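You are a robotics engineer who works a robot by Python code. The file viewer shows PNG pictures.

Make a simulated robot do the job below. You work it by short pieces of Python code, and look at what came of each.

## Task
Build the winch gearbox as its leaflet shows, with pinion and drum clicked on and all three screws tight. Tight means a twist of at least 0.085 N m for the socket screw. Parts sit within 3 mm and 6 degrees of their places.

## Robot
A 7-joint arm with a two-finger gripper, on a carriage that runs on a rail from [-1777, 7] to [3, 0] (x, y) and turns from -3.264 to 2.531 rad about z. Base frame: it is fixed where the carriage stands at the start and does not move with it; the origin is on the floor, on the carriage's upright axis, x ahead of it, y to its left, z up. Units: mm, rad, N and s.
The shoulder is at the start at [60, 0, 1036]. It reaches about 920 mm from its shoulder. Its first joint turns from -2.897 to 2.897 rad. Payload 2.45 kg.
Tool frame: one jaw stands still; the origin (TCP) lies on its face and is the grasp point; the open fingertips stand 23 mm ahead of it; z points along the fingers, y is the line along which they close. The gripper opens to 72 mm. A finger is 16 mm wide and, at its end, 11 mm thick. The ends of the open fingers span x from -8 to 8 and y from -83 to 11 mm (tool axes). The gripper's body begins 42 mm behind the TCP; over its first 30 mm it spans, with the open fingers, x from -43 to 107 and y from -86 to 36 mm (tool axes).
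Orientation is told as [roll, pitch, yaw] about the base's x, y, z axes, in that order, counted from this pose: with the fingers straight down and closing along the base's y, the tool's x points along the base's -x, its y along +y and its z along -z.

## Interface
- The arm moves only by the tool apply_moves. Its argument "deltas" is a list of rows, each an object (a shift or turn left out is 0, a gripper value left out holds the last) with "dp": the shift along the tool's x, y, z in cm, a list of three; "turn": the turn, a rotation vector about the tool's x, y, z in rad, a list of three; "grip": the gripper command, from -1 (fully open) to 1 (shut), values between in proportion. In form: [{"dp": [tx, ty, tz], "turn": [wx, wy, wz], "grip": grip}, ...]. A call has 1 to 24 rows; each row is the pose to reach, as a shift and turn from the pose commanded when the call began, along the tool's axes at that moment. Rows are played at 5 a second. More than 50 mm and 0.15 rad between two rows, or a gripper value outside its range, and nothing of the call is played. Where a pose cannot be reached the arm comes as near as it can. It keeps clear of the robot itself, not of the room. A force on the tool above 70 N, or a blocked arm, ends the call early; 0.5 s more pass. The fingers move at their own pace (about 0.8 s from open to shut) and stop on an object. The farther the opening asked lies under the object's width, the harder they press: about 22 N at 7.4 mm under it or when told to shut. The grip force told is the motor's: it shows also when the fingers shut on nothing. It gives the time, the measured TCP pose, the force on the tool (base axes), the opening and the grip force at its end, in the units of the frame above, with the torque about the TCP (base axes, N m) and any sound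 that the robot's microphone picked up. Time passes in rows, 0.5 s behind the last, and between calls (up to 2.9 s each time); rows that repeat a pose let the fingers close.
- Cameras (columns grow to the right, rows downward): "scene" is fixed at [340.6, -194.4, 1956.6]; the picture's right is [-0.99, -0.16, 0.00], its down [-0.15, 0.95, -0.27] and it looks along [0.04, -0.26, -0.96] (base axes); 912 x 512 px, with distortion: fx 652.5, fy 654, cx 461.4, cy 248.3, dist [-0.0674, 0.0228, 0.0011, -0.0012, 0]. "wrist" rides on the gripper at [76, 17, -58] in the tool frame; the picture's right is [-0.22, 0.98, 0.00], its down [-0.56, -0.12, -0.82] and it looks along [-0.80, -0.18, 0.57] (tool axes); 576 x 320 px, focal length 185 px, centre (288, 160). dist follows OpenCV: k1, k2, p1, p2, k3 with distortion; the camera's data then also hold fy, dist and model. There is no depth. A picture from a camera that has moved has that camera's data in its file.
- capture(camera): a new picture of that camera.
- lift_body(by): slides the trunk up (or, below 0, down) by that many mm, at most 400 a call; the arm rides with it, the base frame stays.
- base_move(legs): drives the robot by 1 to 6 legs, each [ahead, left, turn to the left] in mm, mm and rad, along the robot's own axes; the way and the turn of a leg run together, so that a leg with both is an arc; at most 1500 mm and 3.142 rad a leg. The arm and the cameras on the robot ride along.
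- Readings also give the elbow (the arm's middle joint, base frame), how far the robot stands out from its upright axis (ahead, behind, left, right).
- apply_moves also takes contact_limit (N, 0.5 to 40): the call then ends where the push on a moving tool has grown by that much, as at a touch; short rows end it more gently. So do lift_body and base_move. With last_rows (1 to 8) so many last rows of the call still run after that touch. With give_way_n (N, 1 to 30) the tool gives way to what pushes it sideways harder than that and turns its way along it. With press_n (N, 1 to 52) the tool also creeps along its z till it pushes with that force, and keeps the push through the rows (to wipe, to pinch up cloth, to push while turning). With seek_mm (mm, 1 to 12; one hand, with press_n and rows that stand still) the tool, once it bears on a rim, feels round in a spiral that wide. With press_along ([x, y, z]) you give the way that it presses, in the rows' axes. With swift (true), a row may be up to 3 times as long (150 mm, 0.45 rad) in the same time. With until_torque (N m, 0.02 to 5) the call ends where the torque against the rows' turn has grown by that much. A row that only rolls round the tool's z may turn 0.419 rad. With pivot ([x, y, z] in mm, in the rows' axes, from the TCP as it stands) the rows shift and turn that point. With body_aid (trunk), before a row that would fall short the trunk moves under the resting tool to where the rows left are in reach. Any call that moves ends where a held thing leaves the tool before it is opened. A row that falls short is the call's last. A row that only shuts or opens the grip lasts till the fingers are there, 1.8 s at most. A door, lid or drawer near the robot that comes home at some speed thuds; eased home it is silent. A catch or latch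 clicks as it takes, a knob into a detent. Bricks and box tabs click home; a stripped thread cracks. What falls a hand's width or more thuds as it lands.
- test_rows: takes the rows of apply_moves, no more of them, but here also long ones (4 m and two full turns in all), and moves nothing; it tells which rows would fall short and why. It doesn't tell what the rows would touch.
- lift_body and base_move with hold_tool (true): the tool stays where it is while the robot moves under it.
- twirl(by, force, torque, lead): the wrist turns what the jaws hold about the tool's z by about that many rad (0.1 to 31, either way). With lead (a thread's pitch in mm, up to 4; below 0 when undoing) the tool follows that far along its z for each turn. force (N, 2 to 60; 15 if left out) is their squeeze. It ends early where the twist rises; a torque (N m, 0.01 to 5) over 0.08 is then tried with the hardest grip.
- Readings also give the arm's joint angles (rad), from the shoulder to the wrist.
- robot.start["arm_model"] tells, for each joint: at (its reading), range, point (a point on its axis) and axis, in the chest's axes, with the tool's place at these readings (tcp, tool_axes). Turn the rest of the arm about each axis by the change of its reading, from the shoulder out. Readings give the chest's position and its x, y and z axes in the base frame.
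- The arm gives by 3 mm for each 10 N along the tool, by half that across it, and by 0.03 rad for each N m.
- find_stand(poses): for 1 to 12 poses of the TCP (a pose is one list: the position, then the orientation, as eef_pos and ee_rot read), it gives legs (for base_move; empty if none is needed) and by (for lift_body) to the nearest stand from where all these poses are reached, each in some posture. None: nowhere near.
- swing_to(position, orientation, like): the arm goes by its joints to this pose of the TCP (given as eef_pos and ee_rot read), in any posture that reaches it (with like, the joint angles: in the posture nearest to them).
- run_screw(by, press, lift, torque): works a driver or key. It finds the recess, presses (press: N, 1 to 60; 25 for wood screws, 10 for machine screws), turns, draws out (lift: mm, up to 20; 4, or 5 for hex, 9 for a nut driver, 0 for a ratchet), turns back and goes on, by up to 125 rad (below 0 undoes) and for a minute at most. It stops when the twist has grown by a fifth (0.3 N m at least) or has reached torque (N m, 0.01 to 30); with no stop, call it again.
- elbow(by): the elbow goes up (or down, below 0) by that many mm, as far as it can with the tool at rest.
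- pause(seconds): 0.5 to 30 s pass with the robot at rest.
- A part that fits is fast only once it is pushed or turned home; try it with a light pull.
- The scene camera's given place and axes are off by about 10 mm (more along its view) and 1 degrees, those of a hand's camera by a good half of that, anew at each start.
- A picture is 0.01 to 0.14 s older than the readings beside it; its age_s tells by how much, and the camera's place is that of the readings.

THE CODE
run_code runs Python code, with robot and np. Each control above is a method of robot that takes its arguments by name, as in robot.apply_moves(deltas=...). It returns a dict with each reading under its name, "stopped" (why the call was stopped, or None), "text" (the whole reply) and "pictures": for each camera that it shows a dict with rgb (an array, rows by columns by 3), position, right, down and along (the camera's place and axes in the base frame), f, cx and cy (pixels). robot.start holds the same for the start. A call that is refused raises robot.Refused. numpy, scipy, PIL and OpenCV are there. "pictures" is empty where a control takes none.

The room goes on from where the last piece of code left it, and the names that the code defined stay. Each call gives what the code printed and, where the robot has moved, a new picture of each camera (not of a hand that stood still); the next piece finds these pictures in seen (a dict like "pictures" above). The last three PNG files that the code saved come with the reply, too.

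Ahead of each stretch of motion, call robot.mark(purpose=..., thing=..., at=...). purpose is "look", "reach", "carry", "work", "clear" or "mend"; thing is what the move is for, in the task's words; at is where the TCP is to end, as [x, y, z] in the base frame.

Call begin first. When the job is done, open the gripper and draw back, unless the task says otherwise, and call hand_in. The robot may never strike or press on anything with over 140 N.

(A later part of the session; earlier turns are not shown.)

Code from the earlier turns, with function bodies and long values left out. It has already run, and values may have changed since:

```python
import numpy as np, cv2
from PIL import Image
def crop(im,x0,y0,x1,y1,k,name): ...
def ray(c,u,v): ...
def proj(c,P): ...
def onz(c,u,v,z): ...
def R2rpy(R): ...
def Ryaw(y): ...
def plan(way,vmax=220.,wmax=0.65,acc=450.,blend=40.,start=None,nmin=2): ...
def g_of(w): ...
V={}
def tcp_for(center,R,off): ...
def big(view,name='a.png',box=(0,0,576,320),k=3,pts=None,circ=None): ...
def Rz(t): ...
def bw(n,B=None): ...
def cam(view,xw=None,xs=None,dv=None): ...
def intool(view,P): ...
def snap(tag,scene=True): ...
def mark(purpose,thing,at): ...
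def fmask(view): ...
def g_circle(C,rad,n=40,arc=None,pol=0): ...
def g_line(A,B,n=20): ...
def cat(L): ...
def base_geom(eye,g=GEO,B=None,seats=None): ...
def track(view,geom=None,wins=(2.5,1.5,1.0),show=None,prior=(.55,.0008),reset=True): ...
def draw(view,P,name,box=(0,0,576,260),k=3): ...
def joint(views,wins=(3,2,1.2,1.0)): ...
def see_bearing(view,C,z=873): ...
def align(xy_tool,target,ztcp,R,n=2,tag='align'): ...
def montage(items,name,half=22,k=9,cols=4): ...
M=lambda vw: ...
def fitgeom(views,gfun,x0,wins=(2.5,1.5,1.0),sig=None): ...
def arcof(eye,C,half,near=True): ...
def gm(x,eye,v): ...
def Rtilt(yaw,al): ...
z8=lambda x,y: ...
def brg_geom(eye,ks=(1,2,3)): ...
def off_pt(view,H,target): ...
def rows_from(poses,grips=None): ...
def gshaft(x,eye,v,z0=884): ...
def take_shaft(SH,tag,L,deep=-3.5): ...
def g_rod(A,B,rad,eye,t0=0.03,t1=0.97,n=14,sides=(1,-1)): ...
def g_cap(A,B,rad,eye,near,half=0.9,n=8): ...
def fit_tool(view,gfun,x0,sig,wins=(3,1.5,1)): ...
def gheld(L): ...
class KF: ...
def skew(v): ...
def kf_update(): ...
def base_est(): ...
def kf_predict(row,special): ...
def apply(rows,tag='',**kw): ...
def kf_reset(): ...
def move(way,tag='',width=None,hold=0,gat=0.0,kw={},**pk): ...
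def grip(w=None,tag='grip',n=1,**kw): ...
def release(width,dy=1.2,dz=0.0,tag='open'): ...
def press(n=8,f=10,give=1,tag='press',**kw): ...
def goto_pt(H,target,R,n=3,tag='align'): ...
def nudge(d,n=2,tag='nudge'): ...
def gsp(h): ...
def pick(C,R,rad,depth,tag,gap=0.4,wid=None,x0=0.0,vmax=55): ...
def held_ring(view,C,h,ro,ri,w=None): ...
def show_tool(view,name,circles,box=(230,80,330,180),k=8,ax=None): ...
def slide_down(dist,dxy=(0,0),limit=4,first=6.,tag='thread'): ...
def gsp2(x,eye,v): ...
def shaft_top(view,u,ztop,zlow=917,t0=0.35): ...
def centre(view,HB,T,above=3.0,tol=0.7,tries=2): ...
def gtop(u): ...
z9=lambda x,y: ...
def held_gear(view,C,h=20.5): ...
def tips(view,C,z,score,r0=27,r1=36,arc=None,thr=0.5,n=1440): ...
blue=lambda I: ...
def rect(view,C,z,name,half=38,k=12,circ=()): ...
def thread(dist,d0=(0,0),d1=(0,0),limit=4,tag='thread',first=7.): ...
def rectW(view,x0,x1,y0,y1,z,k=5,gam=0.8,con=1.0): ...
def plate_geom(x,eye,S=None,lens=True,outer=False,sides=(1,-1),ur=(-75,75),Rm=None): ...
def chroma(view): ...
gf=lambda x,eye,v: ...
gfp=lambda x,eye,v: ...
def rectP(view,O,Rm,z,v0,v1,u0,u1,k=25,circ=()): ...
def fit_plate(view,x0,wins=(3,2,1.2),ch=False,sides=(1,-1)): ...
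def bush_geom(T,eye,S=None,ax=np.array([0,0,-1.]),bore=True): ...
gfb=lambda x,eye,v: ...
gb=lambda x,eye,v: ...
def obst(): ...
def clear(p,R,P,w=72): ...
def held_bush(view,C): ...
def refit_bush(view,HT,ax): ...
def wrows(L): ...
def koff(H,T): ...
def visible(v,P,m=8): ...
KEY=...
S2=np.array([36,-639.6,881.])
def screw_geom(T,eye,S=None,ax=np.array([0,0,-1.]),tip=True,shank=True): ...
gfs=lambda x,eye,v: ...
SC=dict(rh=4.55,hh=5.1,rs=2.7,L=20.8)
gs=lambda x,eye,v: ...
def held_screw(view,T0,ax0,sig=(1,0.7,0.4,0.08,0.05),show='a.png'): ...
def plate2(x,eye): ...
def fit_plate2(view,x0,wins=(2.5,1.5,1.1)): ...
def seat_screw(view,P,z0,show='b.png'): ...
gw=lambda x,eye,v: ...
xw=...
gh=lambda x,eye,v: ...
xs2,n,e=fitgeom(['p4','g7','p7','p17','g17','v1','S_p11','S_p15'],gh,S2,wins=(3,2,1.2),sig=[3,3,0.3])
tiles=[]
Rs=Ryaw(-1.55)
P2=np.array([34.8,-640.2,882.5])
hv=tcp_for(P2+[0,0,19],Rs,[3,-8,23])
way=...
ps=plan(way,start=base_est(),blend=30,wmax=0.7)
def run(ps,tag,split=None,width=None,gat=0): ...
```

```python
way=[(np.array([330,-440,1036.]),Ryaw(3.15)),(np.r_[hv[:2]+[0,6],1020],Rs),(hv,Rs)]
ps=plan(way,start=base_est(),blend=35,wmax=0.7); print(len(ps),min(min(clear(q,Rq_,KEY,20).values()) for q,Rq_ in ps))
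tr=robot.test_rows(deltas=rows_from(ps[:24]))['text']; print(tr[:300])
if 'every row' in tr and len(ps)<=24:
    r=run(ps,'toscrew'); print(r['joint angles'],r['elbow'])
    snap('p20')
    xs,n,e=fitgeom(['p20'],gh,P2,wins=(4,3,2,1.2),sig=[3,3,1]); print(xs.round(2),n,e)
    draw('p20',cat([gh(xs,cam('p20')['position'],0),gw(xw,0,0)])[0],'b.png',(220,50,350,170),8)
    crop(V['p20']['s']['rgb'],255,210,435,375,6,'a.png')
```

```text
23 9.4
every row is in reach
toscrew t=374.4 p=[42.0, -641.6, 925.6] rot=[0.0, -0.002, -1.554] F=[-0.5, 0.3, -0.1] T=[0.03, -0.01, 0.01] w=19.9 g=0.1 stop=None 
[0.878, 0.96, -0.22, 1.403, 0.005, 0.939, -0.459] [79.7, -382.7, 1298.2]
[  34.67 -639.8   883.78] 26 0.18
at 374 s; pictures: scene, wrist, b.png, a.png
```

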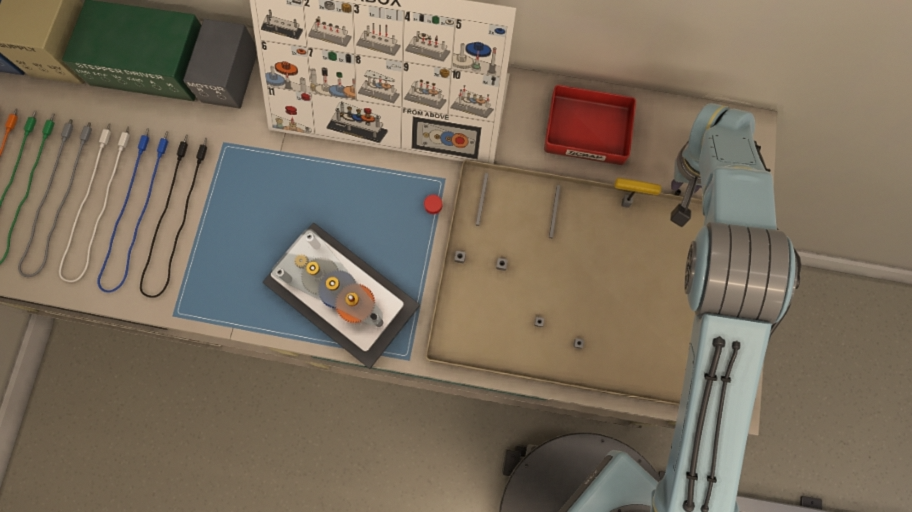

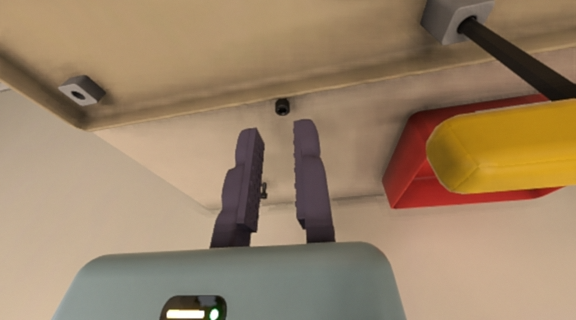

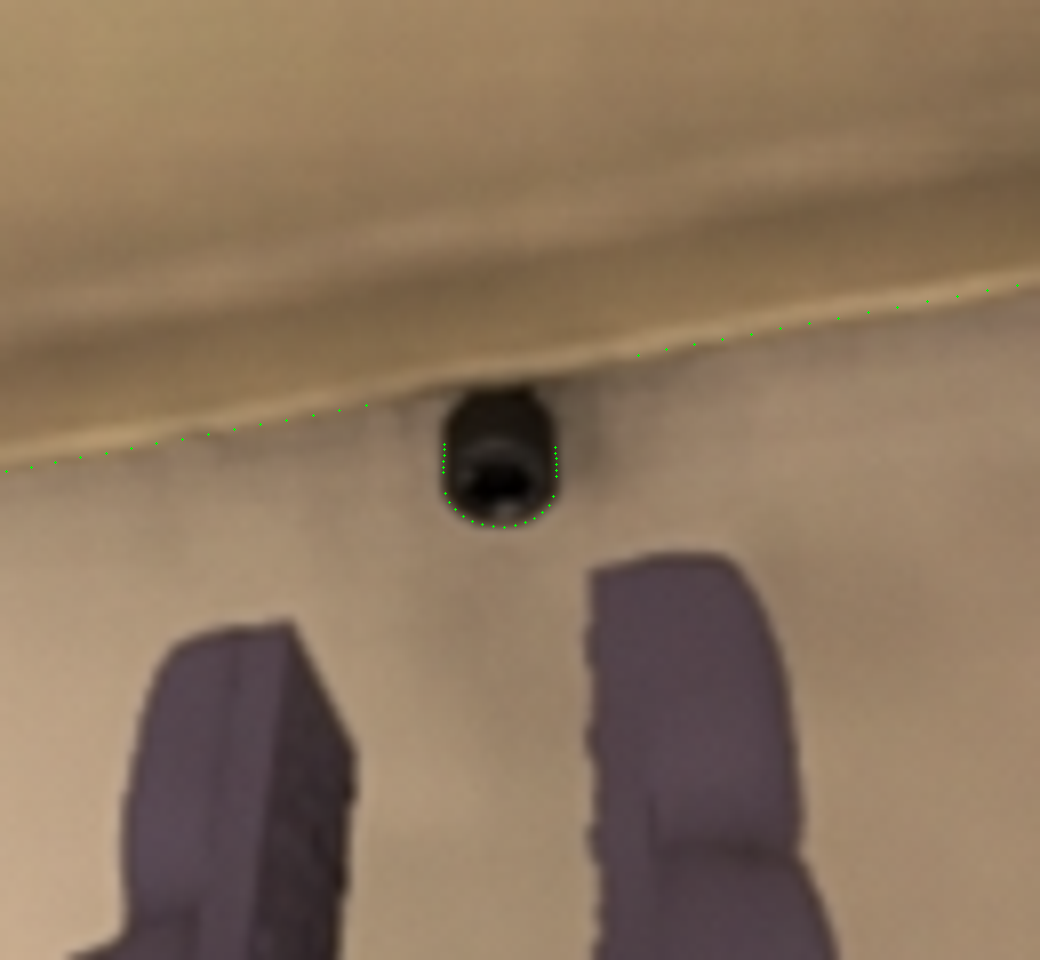

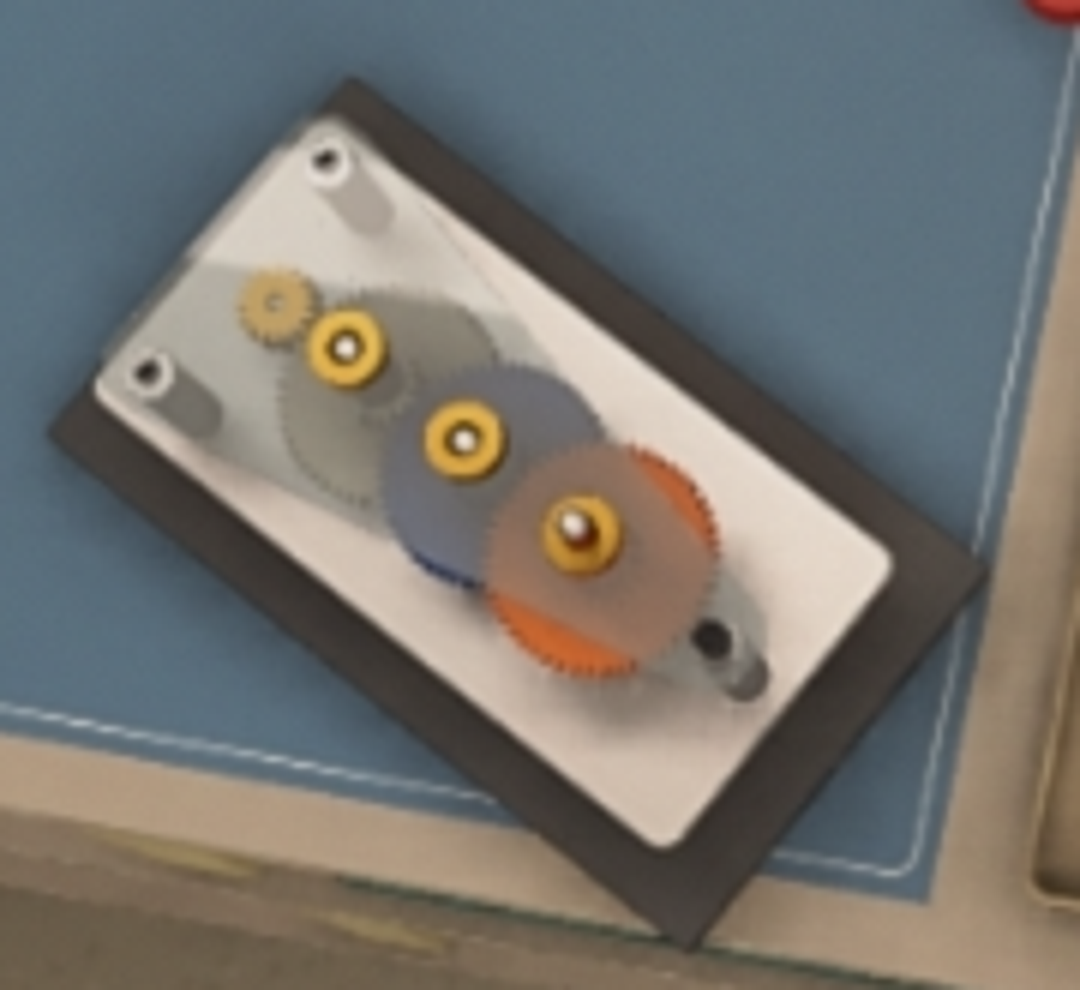

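```python
xs2,n,e=fitgeom(['p20','p4','g7','p7','p17','g17','v1'],gh,xs,wins=(3,2,1.2),sig=[3,3,2]); print(xs2.round(2),n,e)
xs,n,e=fitgeom(['p20'],gh,xs2,wins=(3,2,1.2),sig=[3,3,0.1]); print(xs.round(2),n,e)
c=cam('p20')
for q in [(427,150),(440,122),(436,178),(455,193),(460,115)]:
    d=ray(c,*q); t=(-609-c['position'][1])/d[1]; print(q,(c['position']+t*d).round(1),onz(c,*q,951).round(1))
big('p20','a.png',(376,0,576,220),5)
```

```text
[  34.43 -640.2   883.53] 166 0.29
[  34.62 -640.01  883.54] 26 0.2
(427, 150) [  82.6 -609.   947.9] [  79.6 -604.3  951. ]
(440, 122) [  89.7 -609.   938.7] [  78.5 -594.8  951. ]
(436, 178) [  81.2 -609.   956.3] [  87.9 -620.1  951. ]
(455, 193) [  83.4 -609.   960.5] [  99.3 -633.4  951. ]
(460, 115) [  95.7 -609.   937. ] [  81.5 -593.5  951. ]
at 374 s; pictures: a.png
```

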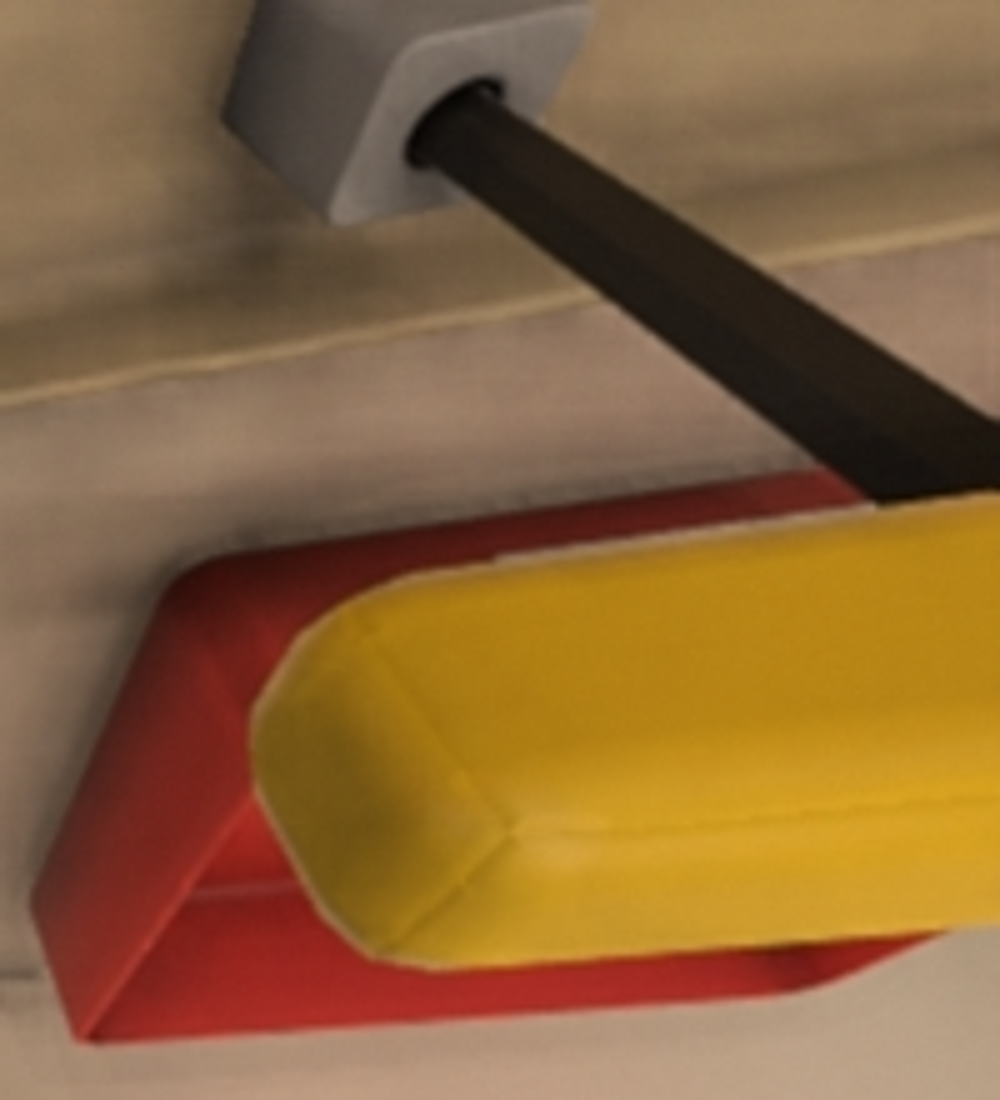

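```python
b=tcp_for(xs,Rs,[3.3,-6.6,18.0]); mark('reach','screw',b)
move([(b+Rs@[0,0.8,0]+[0,0,7],Rs),(b,Rs)],'down',vmax=45,blend=3,kw=dict(contact_limit=3))
snap('q20',False)
xs_,n,e=fitgeom(['q20'],gh,xs,wins=(3,2,1.2),sig=[3,3,0.4]); print(xs_.round(2),n,e,'in tool',intool('q20',xs_).round(2))
draw('q20',gh(xs_,cam('q20')['position'],0)[0],'b.png',(230,80,330,180),8)
```

```text
down t=375.8 p=[42.5, -644.3, 901.8] rot=[0.0, -0.002, -1.554] F=[0.4, 0.9, 0.1] T=[-0.04, 0.0, 0.02] w=19.9 g=0.0 stop=None 
[  34.9  -640.26  883.87] 26 0.18 in tool [ 3.56 -7.79 17.72]
at 376 s; pictures: scene, wrist, b.png
```

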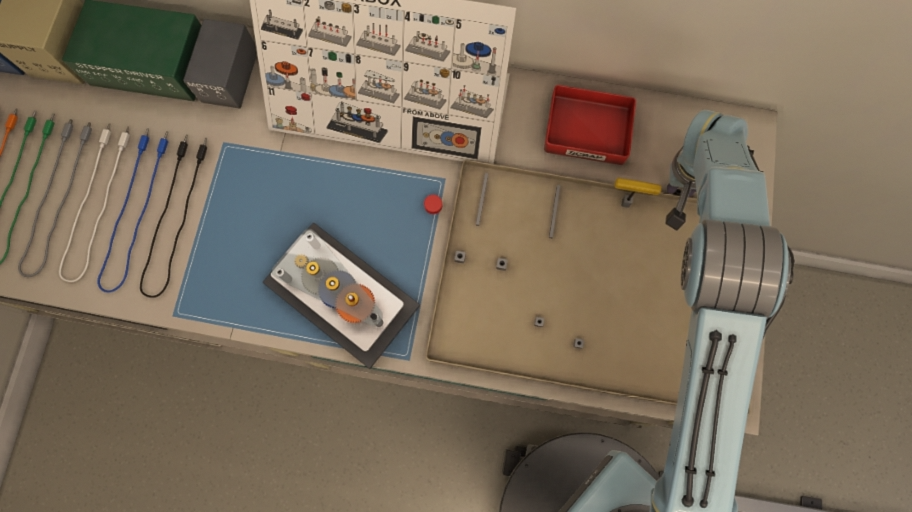

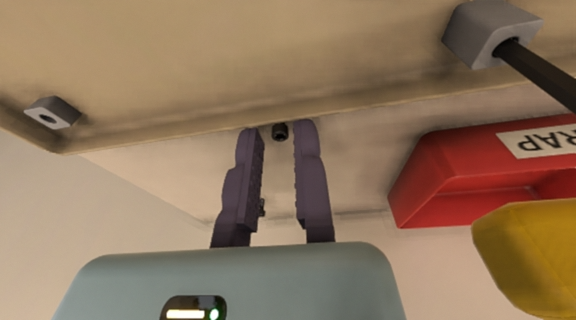

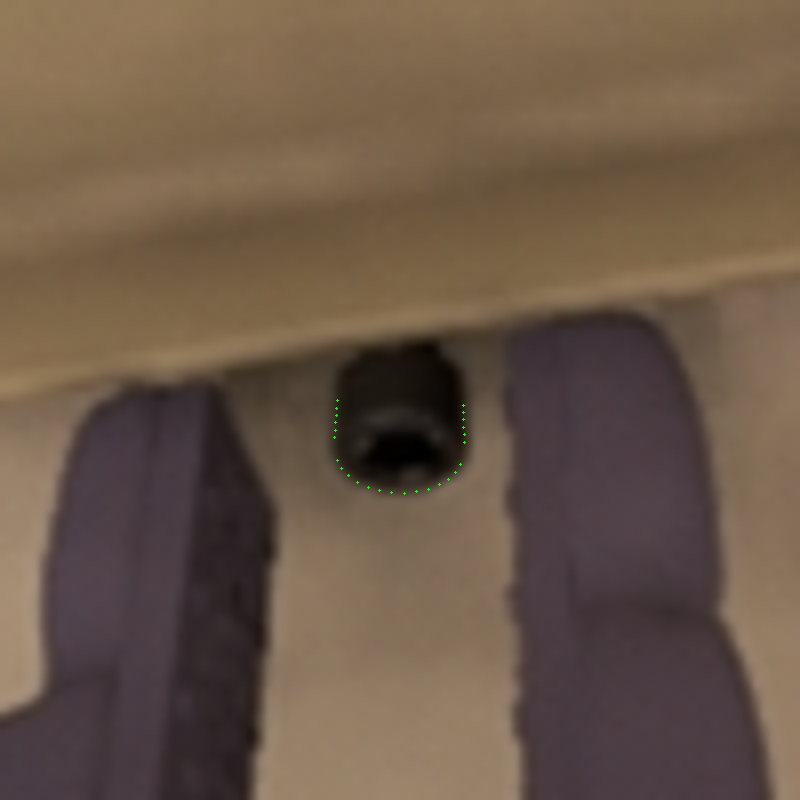

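```python
apply([{'dp':[0,-0.23,0]},{'dp':[0,-0.23,0],'grip':1.0},{'dp':[0,-0.23,0]}],'grip'); snap('g20',False)
t=intool('g20',xs_); print(t.round(2))
big('g20','b.png',(230,80,330,180),8)
```

```text
grip t=377.0 p=[40.0, -642.5, 900.5] rot=[0.0, -0.002, -1.554] F=[1.1, 0.4, -0.2] T=[-0.02, 0.01, 0.0] w=8.9 g=21.8 stop=None mean force: [-0.1, 0.02, 0.03]
[ 2.94 -5.33 17.  ]
at 377 s; pictures: scene, wrist, b.png
```

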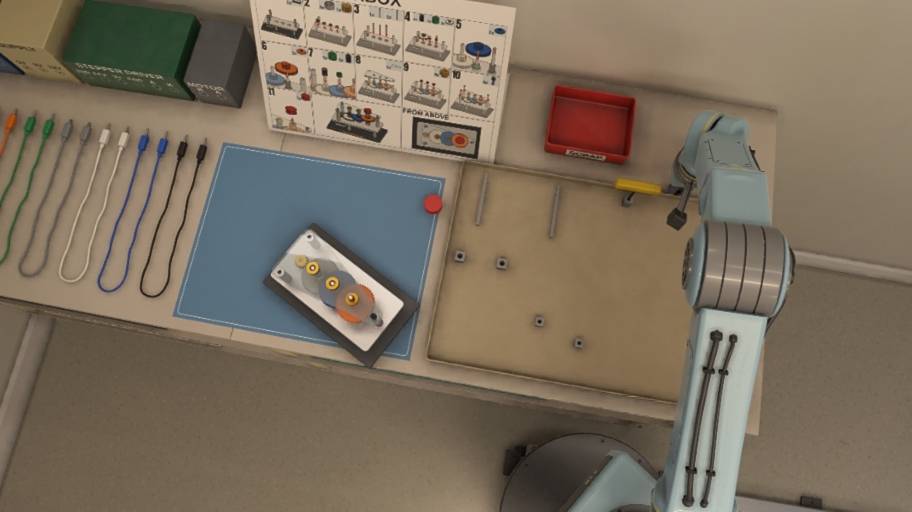

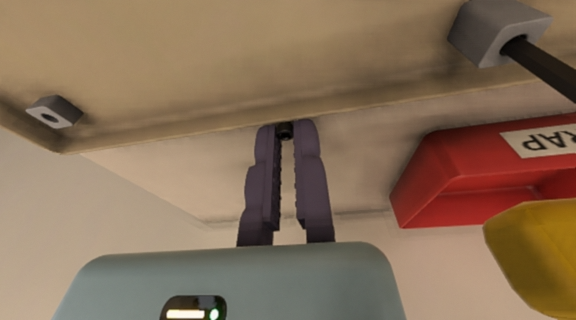

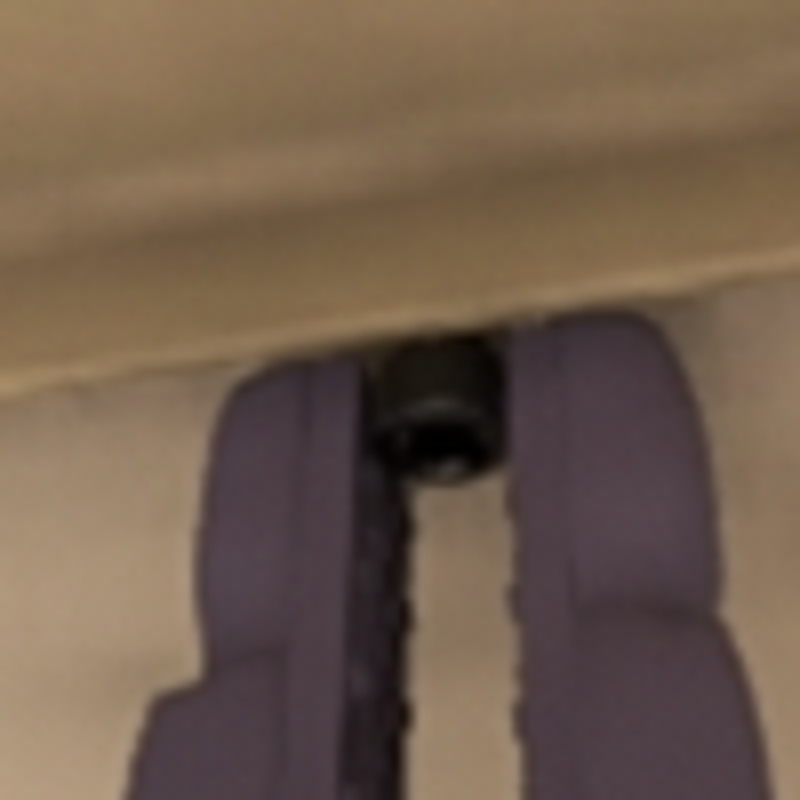

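```python
ST=np.array([4.0,-4.45,17.3]); SA=np.array([0,0,1.]); HB=ST+SC['L']*SA
Rs2=Ryaw(-1.2); PRr=bw([-36,-82.3,973.3]); p,R=base_est()
a=tcp_for(PRr+[0.3,-0.5,10],Rs2,HB); mark('carry','screw',tcp_for(PRr-[0,0,11.5],Rs2,HB))
r=move([(np.r_[p[:2]+[-3,-2],1025],R),(np.r_[p[:2]+[200,110],1042],R),(np.r_[a[:2],1042],Rs2),(a,Rs2)],'carry',blend=25,vmax=220)
snap('h20',False); track('h20'); ST,SA=held_screw('h20',ST,SA); HB=ST+SC['L']*SA
xpl=fit_plate2('h20',np.r_[575.,-358.0,973.2,1.094])
print('to post',off_pt('h20',HB,PRr).round(2),'kf',koff(HB,PRr).round(2))
draw('h20',cat([plate2(xpl,cam('h20')['position']),g_circle(xpl[:3]+Rz(xpl[3])@[-36,-82.3,0],3.6,24)])[0],'b.png',(110,0,440,180),5)
```

```text
carry t=381.9 p=[638.0, -429.8, 1022.7] rot=[0.002, 0.006, -1.199] F=[0.7, 0.5, 0.1] T=[0.01, -0.01, -0.04] w=8.9 g=21.8 stop=None 
track h20 [ 1.66 -0.06  0.42] [-0.  -0.4  0. ] n 86 med px 0.19
screw top [ 3.74 -4.64 16.95] axis [0.124 0.017 0.992] 51 0.1
plate [ 575.678 -358.32   973.147    1.094] 43 0.07 hole-post (world): {'N': array([ 1.1 , -0.79]), 'L': array([ 0.96, -1.3 ]), 'R': array([ 0.77, -1.2 ])}
to post [ 1.35  2.56 12.45] kf [ 0.85  2.4  12.  ]
at 382 s; pictures: scene, wrist, a.png, b.png
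```

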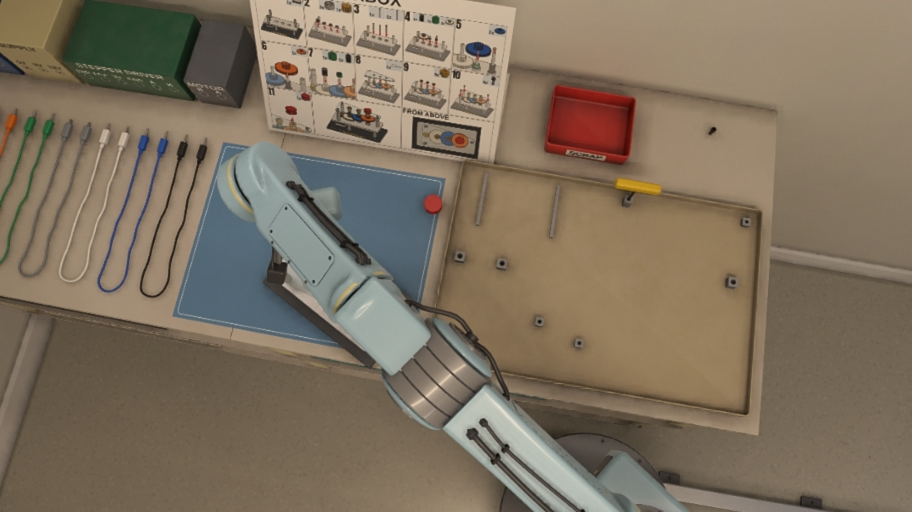

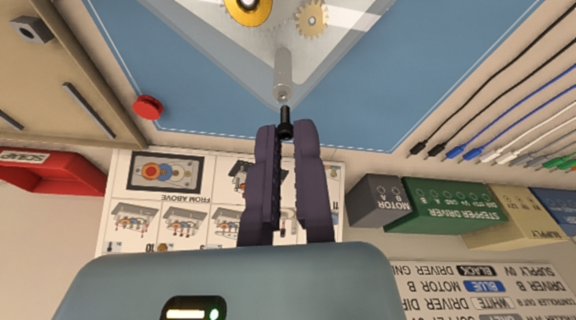

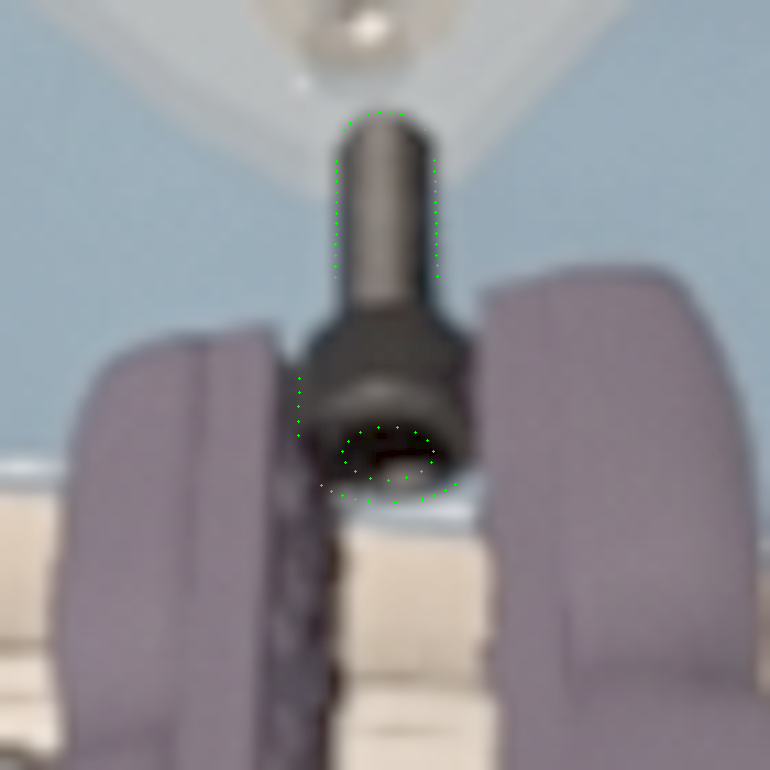

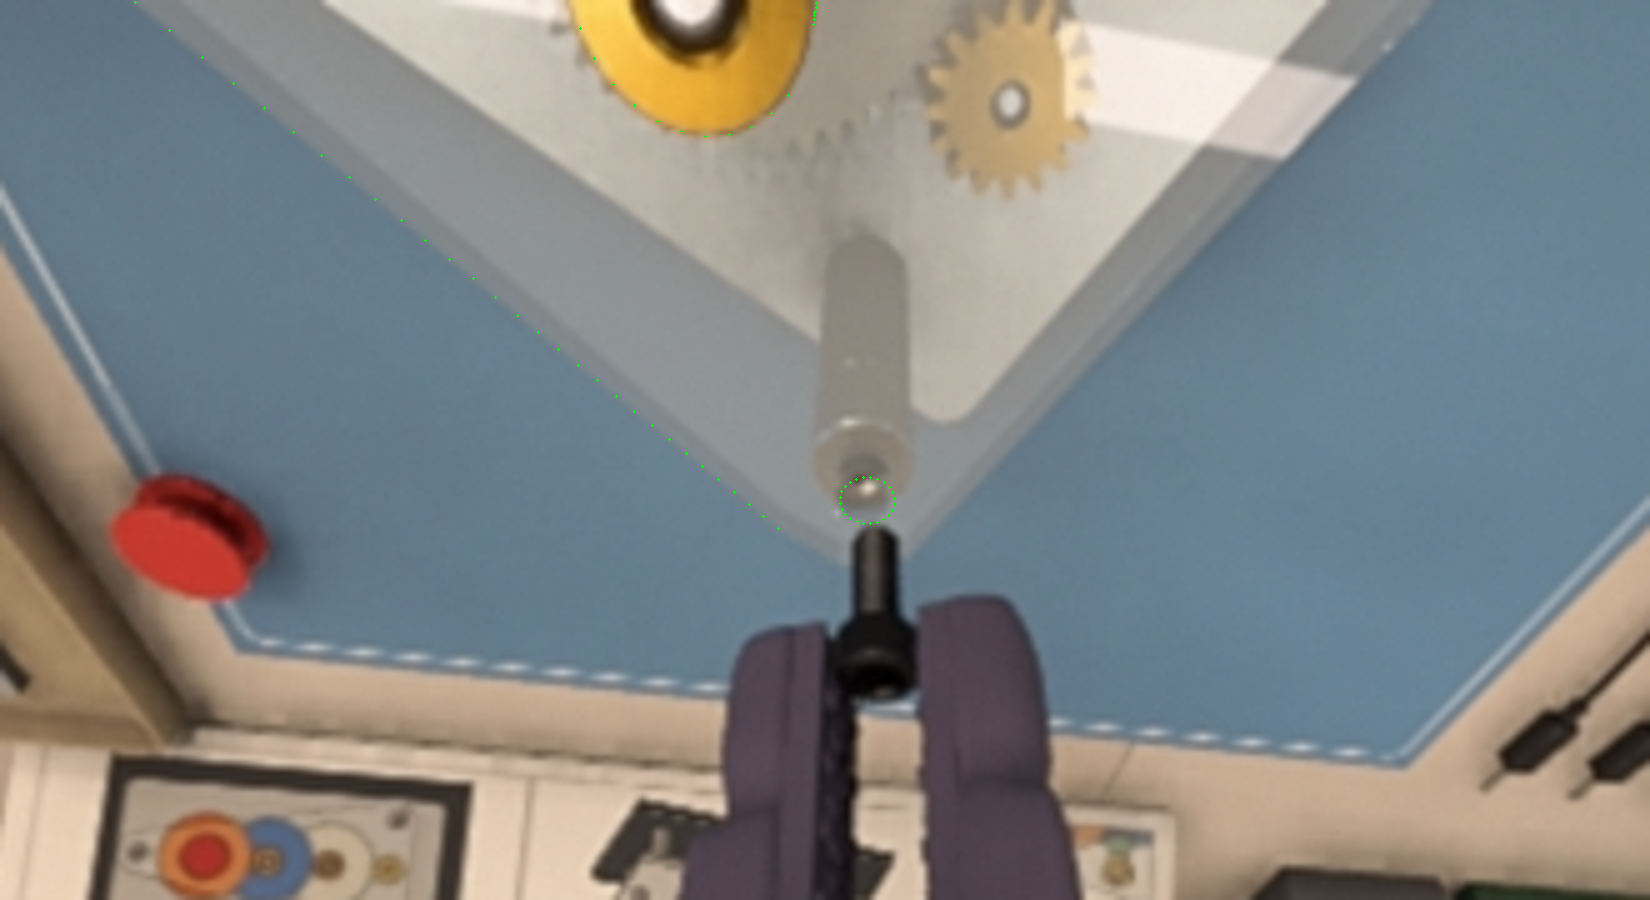

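```python
Rs3=Rtilt(-1.2,0.12); hole=xpl[:3]+Rz(xpl[3])@[-36,-82.3,0]
aim=0.6*hole+0.4*PRr; a=tcp_for(aim+[0,0,5.5],Rs3,HB)
r=move([(a,Rs3)],'align',vmax=40,wmax=0.25)
snap('h20b',False); track('h20b'); held_screw('h20b',ST,SA,show=None)
xpl=fit_plate2('h20b',xpl); hole=xpl[:3]+Rz(xpl[3])@[-36,-82.3,0]
print('to post',off_pt('h20b',HB,PRr).round(2),'kf',koff(HB,PRr).round(2),'to hole',off_pt('h20b',HB,hole).round(2))
big('h20b','b.png',(245,70,325,150),12,circ=[(hole,3.6),(PRr-[0,0,5.9],6.9)])
big('h20b','a.png',(245,70,325,150),12)
```

```text
align t=382.9 p=[634.1, -426.4, 1016.2] rot=[0.001, -0.12, -1.196] F=[-0.6, 0.2, -0.4] T=[-0.02, 0.02, 0.02] w=8.9 g=22.3 stop=None 
track h20b [ 0.89 -0.33  0.43] [-0.1 -0.2  0.1] n 83 med px 0.18
screw top [ 3.92 -4.67 16.82] axis [0.123 0.021 0.992] 51 0.1
plate [ 575.455 -358.168  973.158    1.092] 44 0.09 hole-post (world): {'N': array([ 0.93, -0.53]), 'L': array([ 0.73, -1.28]), 'R': array([ 0.44, -1.13])}
to post [-1.5  -0.34  5.1 ] kf [-0.37 -0.54  5.28] to hole [-1.94  0.79  5.24]
at 383 s; pictures: scene, wrist, b.png, a.png
```

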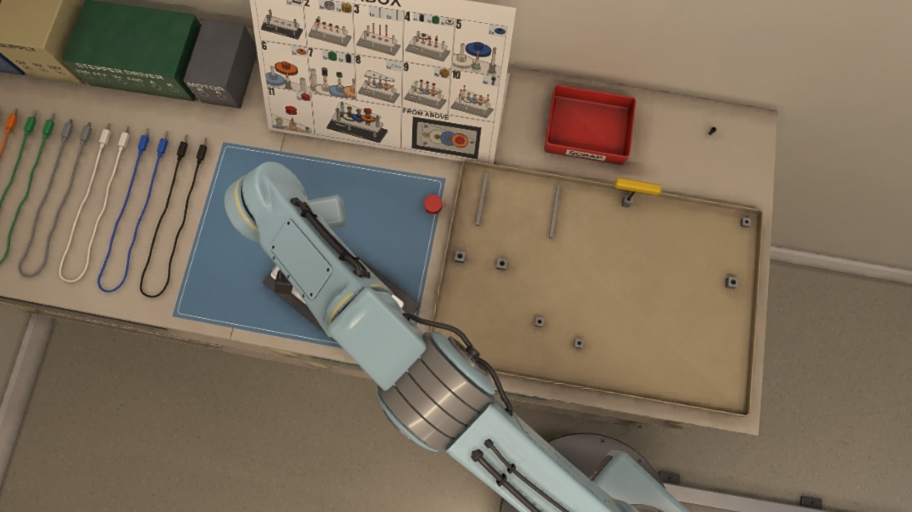

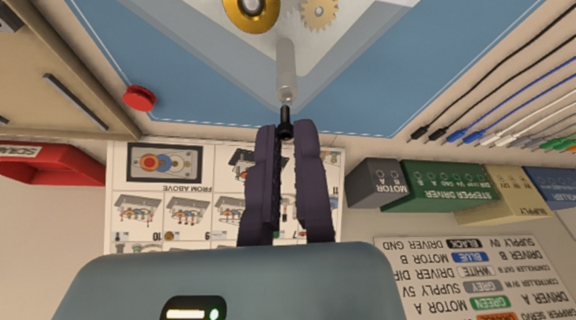

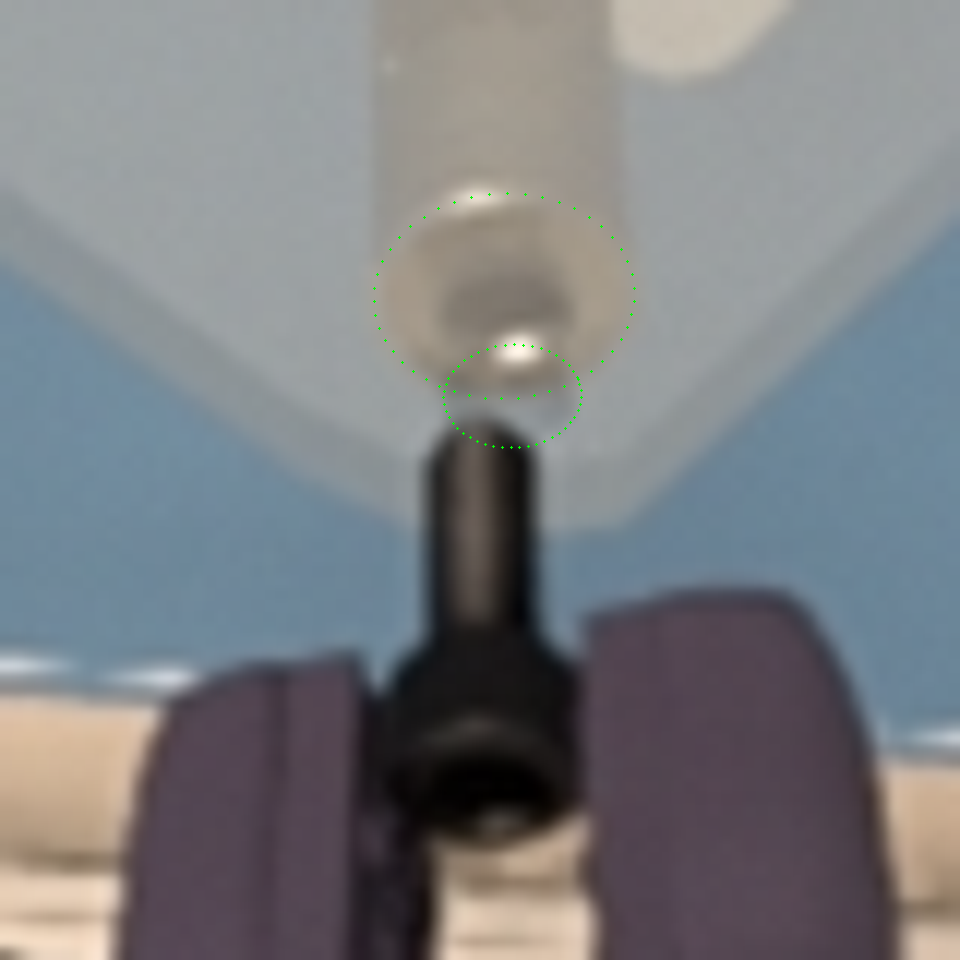

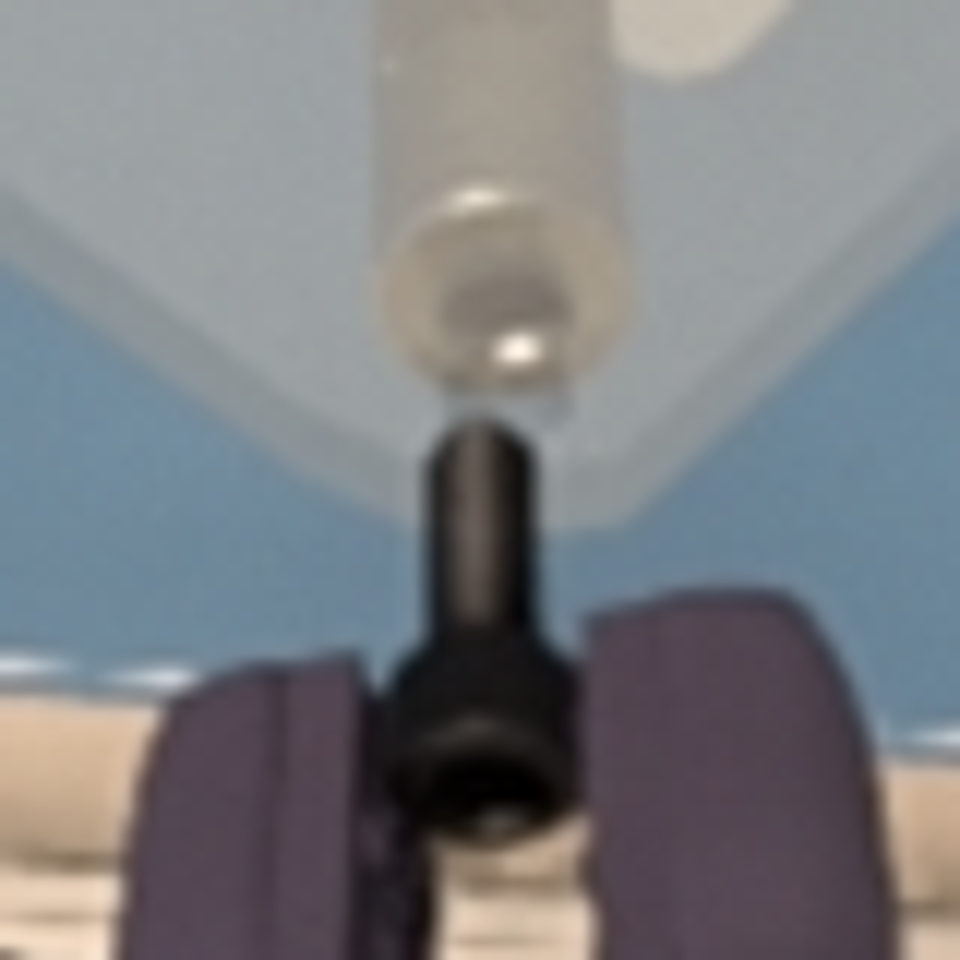

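```python
L=[(1.15,-0.25,-z) for z in (1,3,5,7)]+[(0.85,0.35,-z) for z in (9,11,12.5,14,15.5,17,18.5)]
r=apply(wrows(L),'insert',contact_limit=2.5)
snap('i20',False); track('i20')
print('tip to post top',off_pt('i20',HB,bw([-36,-82.3,967.4])).round(2)); xpl=fit_plate2('i20',xpl)
big('i20','a.png',(245,70,325,150),12)
```

```text
insert t=385.4 p=[637.1, -428.7, 1000.8] rot=[-0.001, -0.119, -1.196] F=[-1.2, 0.8, -0.3] T=[0.0, -0.01, 0.0] w=8.9 g=22.0 stop=stopped in row 10: the force on the tool changed by as much as was asked; the commanded pose now lies on the row's line, as far along as the tool got stopped in row 10: the force on the tool changed by as much as was asked; the commanded pose now lies on the row's line, as far along as the tool got
track i20 [ 0.01  0.5  -0.72] [-0.  -0.1  0.1] n 86 med px 0.24
tip to post top [ 0.27 -0.65 -5.23]
plate [ 575.593 -358.207  973.001    1.092] 52 0.14 hole-post (world): {'N': array([ 1.08, -0.55]), 'L': array([ 0.87, -1.34]), 'R': array([ 0.56, -1.18])}
at 385 s; pictures: scene, wrist, a.png
```

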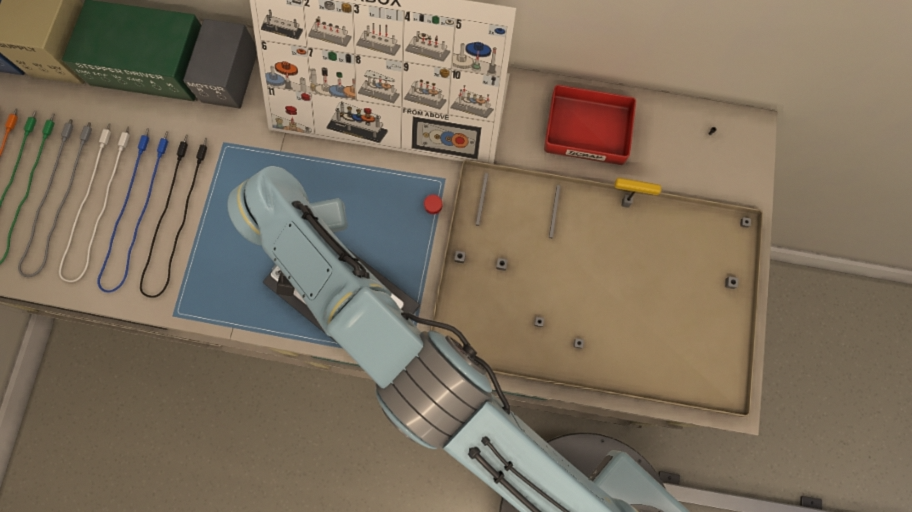

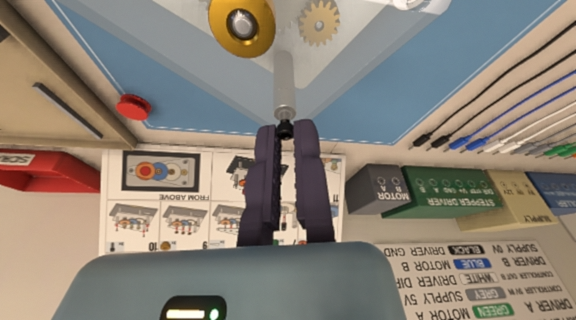

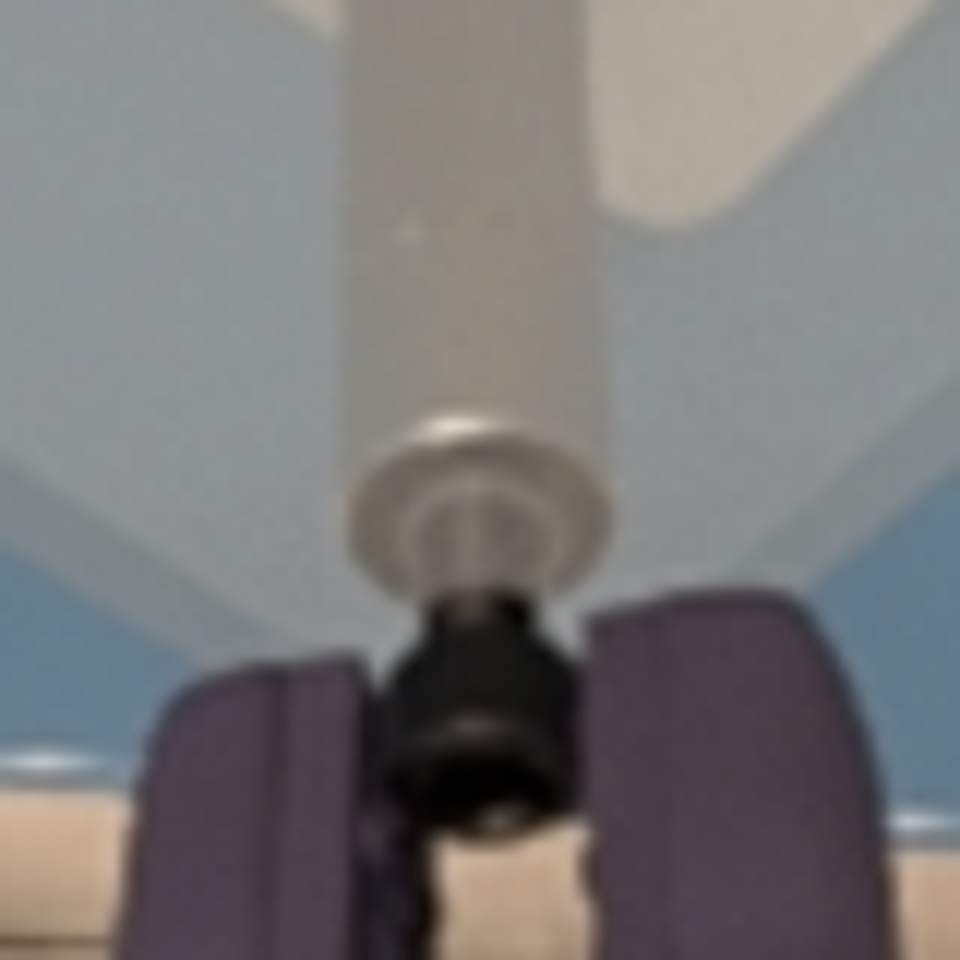

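```python
p,R=base_est(); mark('clear','screw',p+[0,0,35])
release(18,2.5,1.0); p,R=base_est()
Rs=Rtilt(-1.72,0.24); P1=np.array([-21.4,-773.6,880.8]); hv=tcp_for(P1+[0,0,17],Rs,[0,-8.5,23])
way=[(p+[0,0,38],R),(np.array([330,-560,1040.]),Rtilt(-1.45,0.18)),(np.r_[hv[:2]+[15,25],1020],Rs),(hv,Rs)]
ps=plan(way,start=base_est(),blend=25,vmax=235); print(len(ps),min(min(clear(q,Rq_,KEY,20).values()) for q,Rq_ in ps))
tr=robot.test_rows(deltas=rows_from(ps[:24]))['text']; print(tr[:300])
if 'every row' in tr and len(ps)<=24:
    mark('reach','screw',hv); r=run(ps,'toscrew',width=21,gat=8); print(r['joint angles'])
    snap('p21')
    xs,n,e=fitgeom(['p21'],gs,P1,wins=(4,3,2,1.2),sig=[3,3,0.3]); print(xs.round(2),n,e)
    draw('p21',gs(xs,cam('p21')['position'],0)[0],'b.png',(220,50,350,170),7)
    crop(V['p21']['s']['rgb'],255,210,435,375,6,'a.png')
```

```text
open t=386.3 p=[636.5, -427.2, 1002.1] rot=[-0.001, -0.119, -1.196] F=[-1.1, -0.3, 0.5] T=[-0.03, -0.02, 0.0] w=17.9 g=0.0 stop=None 
21 52.1
every row is in reach
toscrew t=391.0 p=[-12.6, -767.6, 920.3] rot=[0.003, -0.239, -1.719] F=[-1.2, -0.2, 0.1] T=[0.01, -0.03, -0.01] w=20.8 g=0.2 stop=None 
[0.993, 1.203, -0.218, 0.869, -0.017, 0.995, -0.316]
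[ -20.43 -772.1   880.96] 68 0.1
at 391 s; pictures: scene, wrist, b.png, a.png
```

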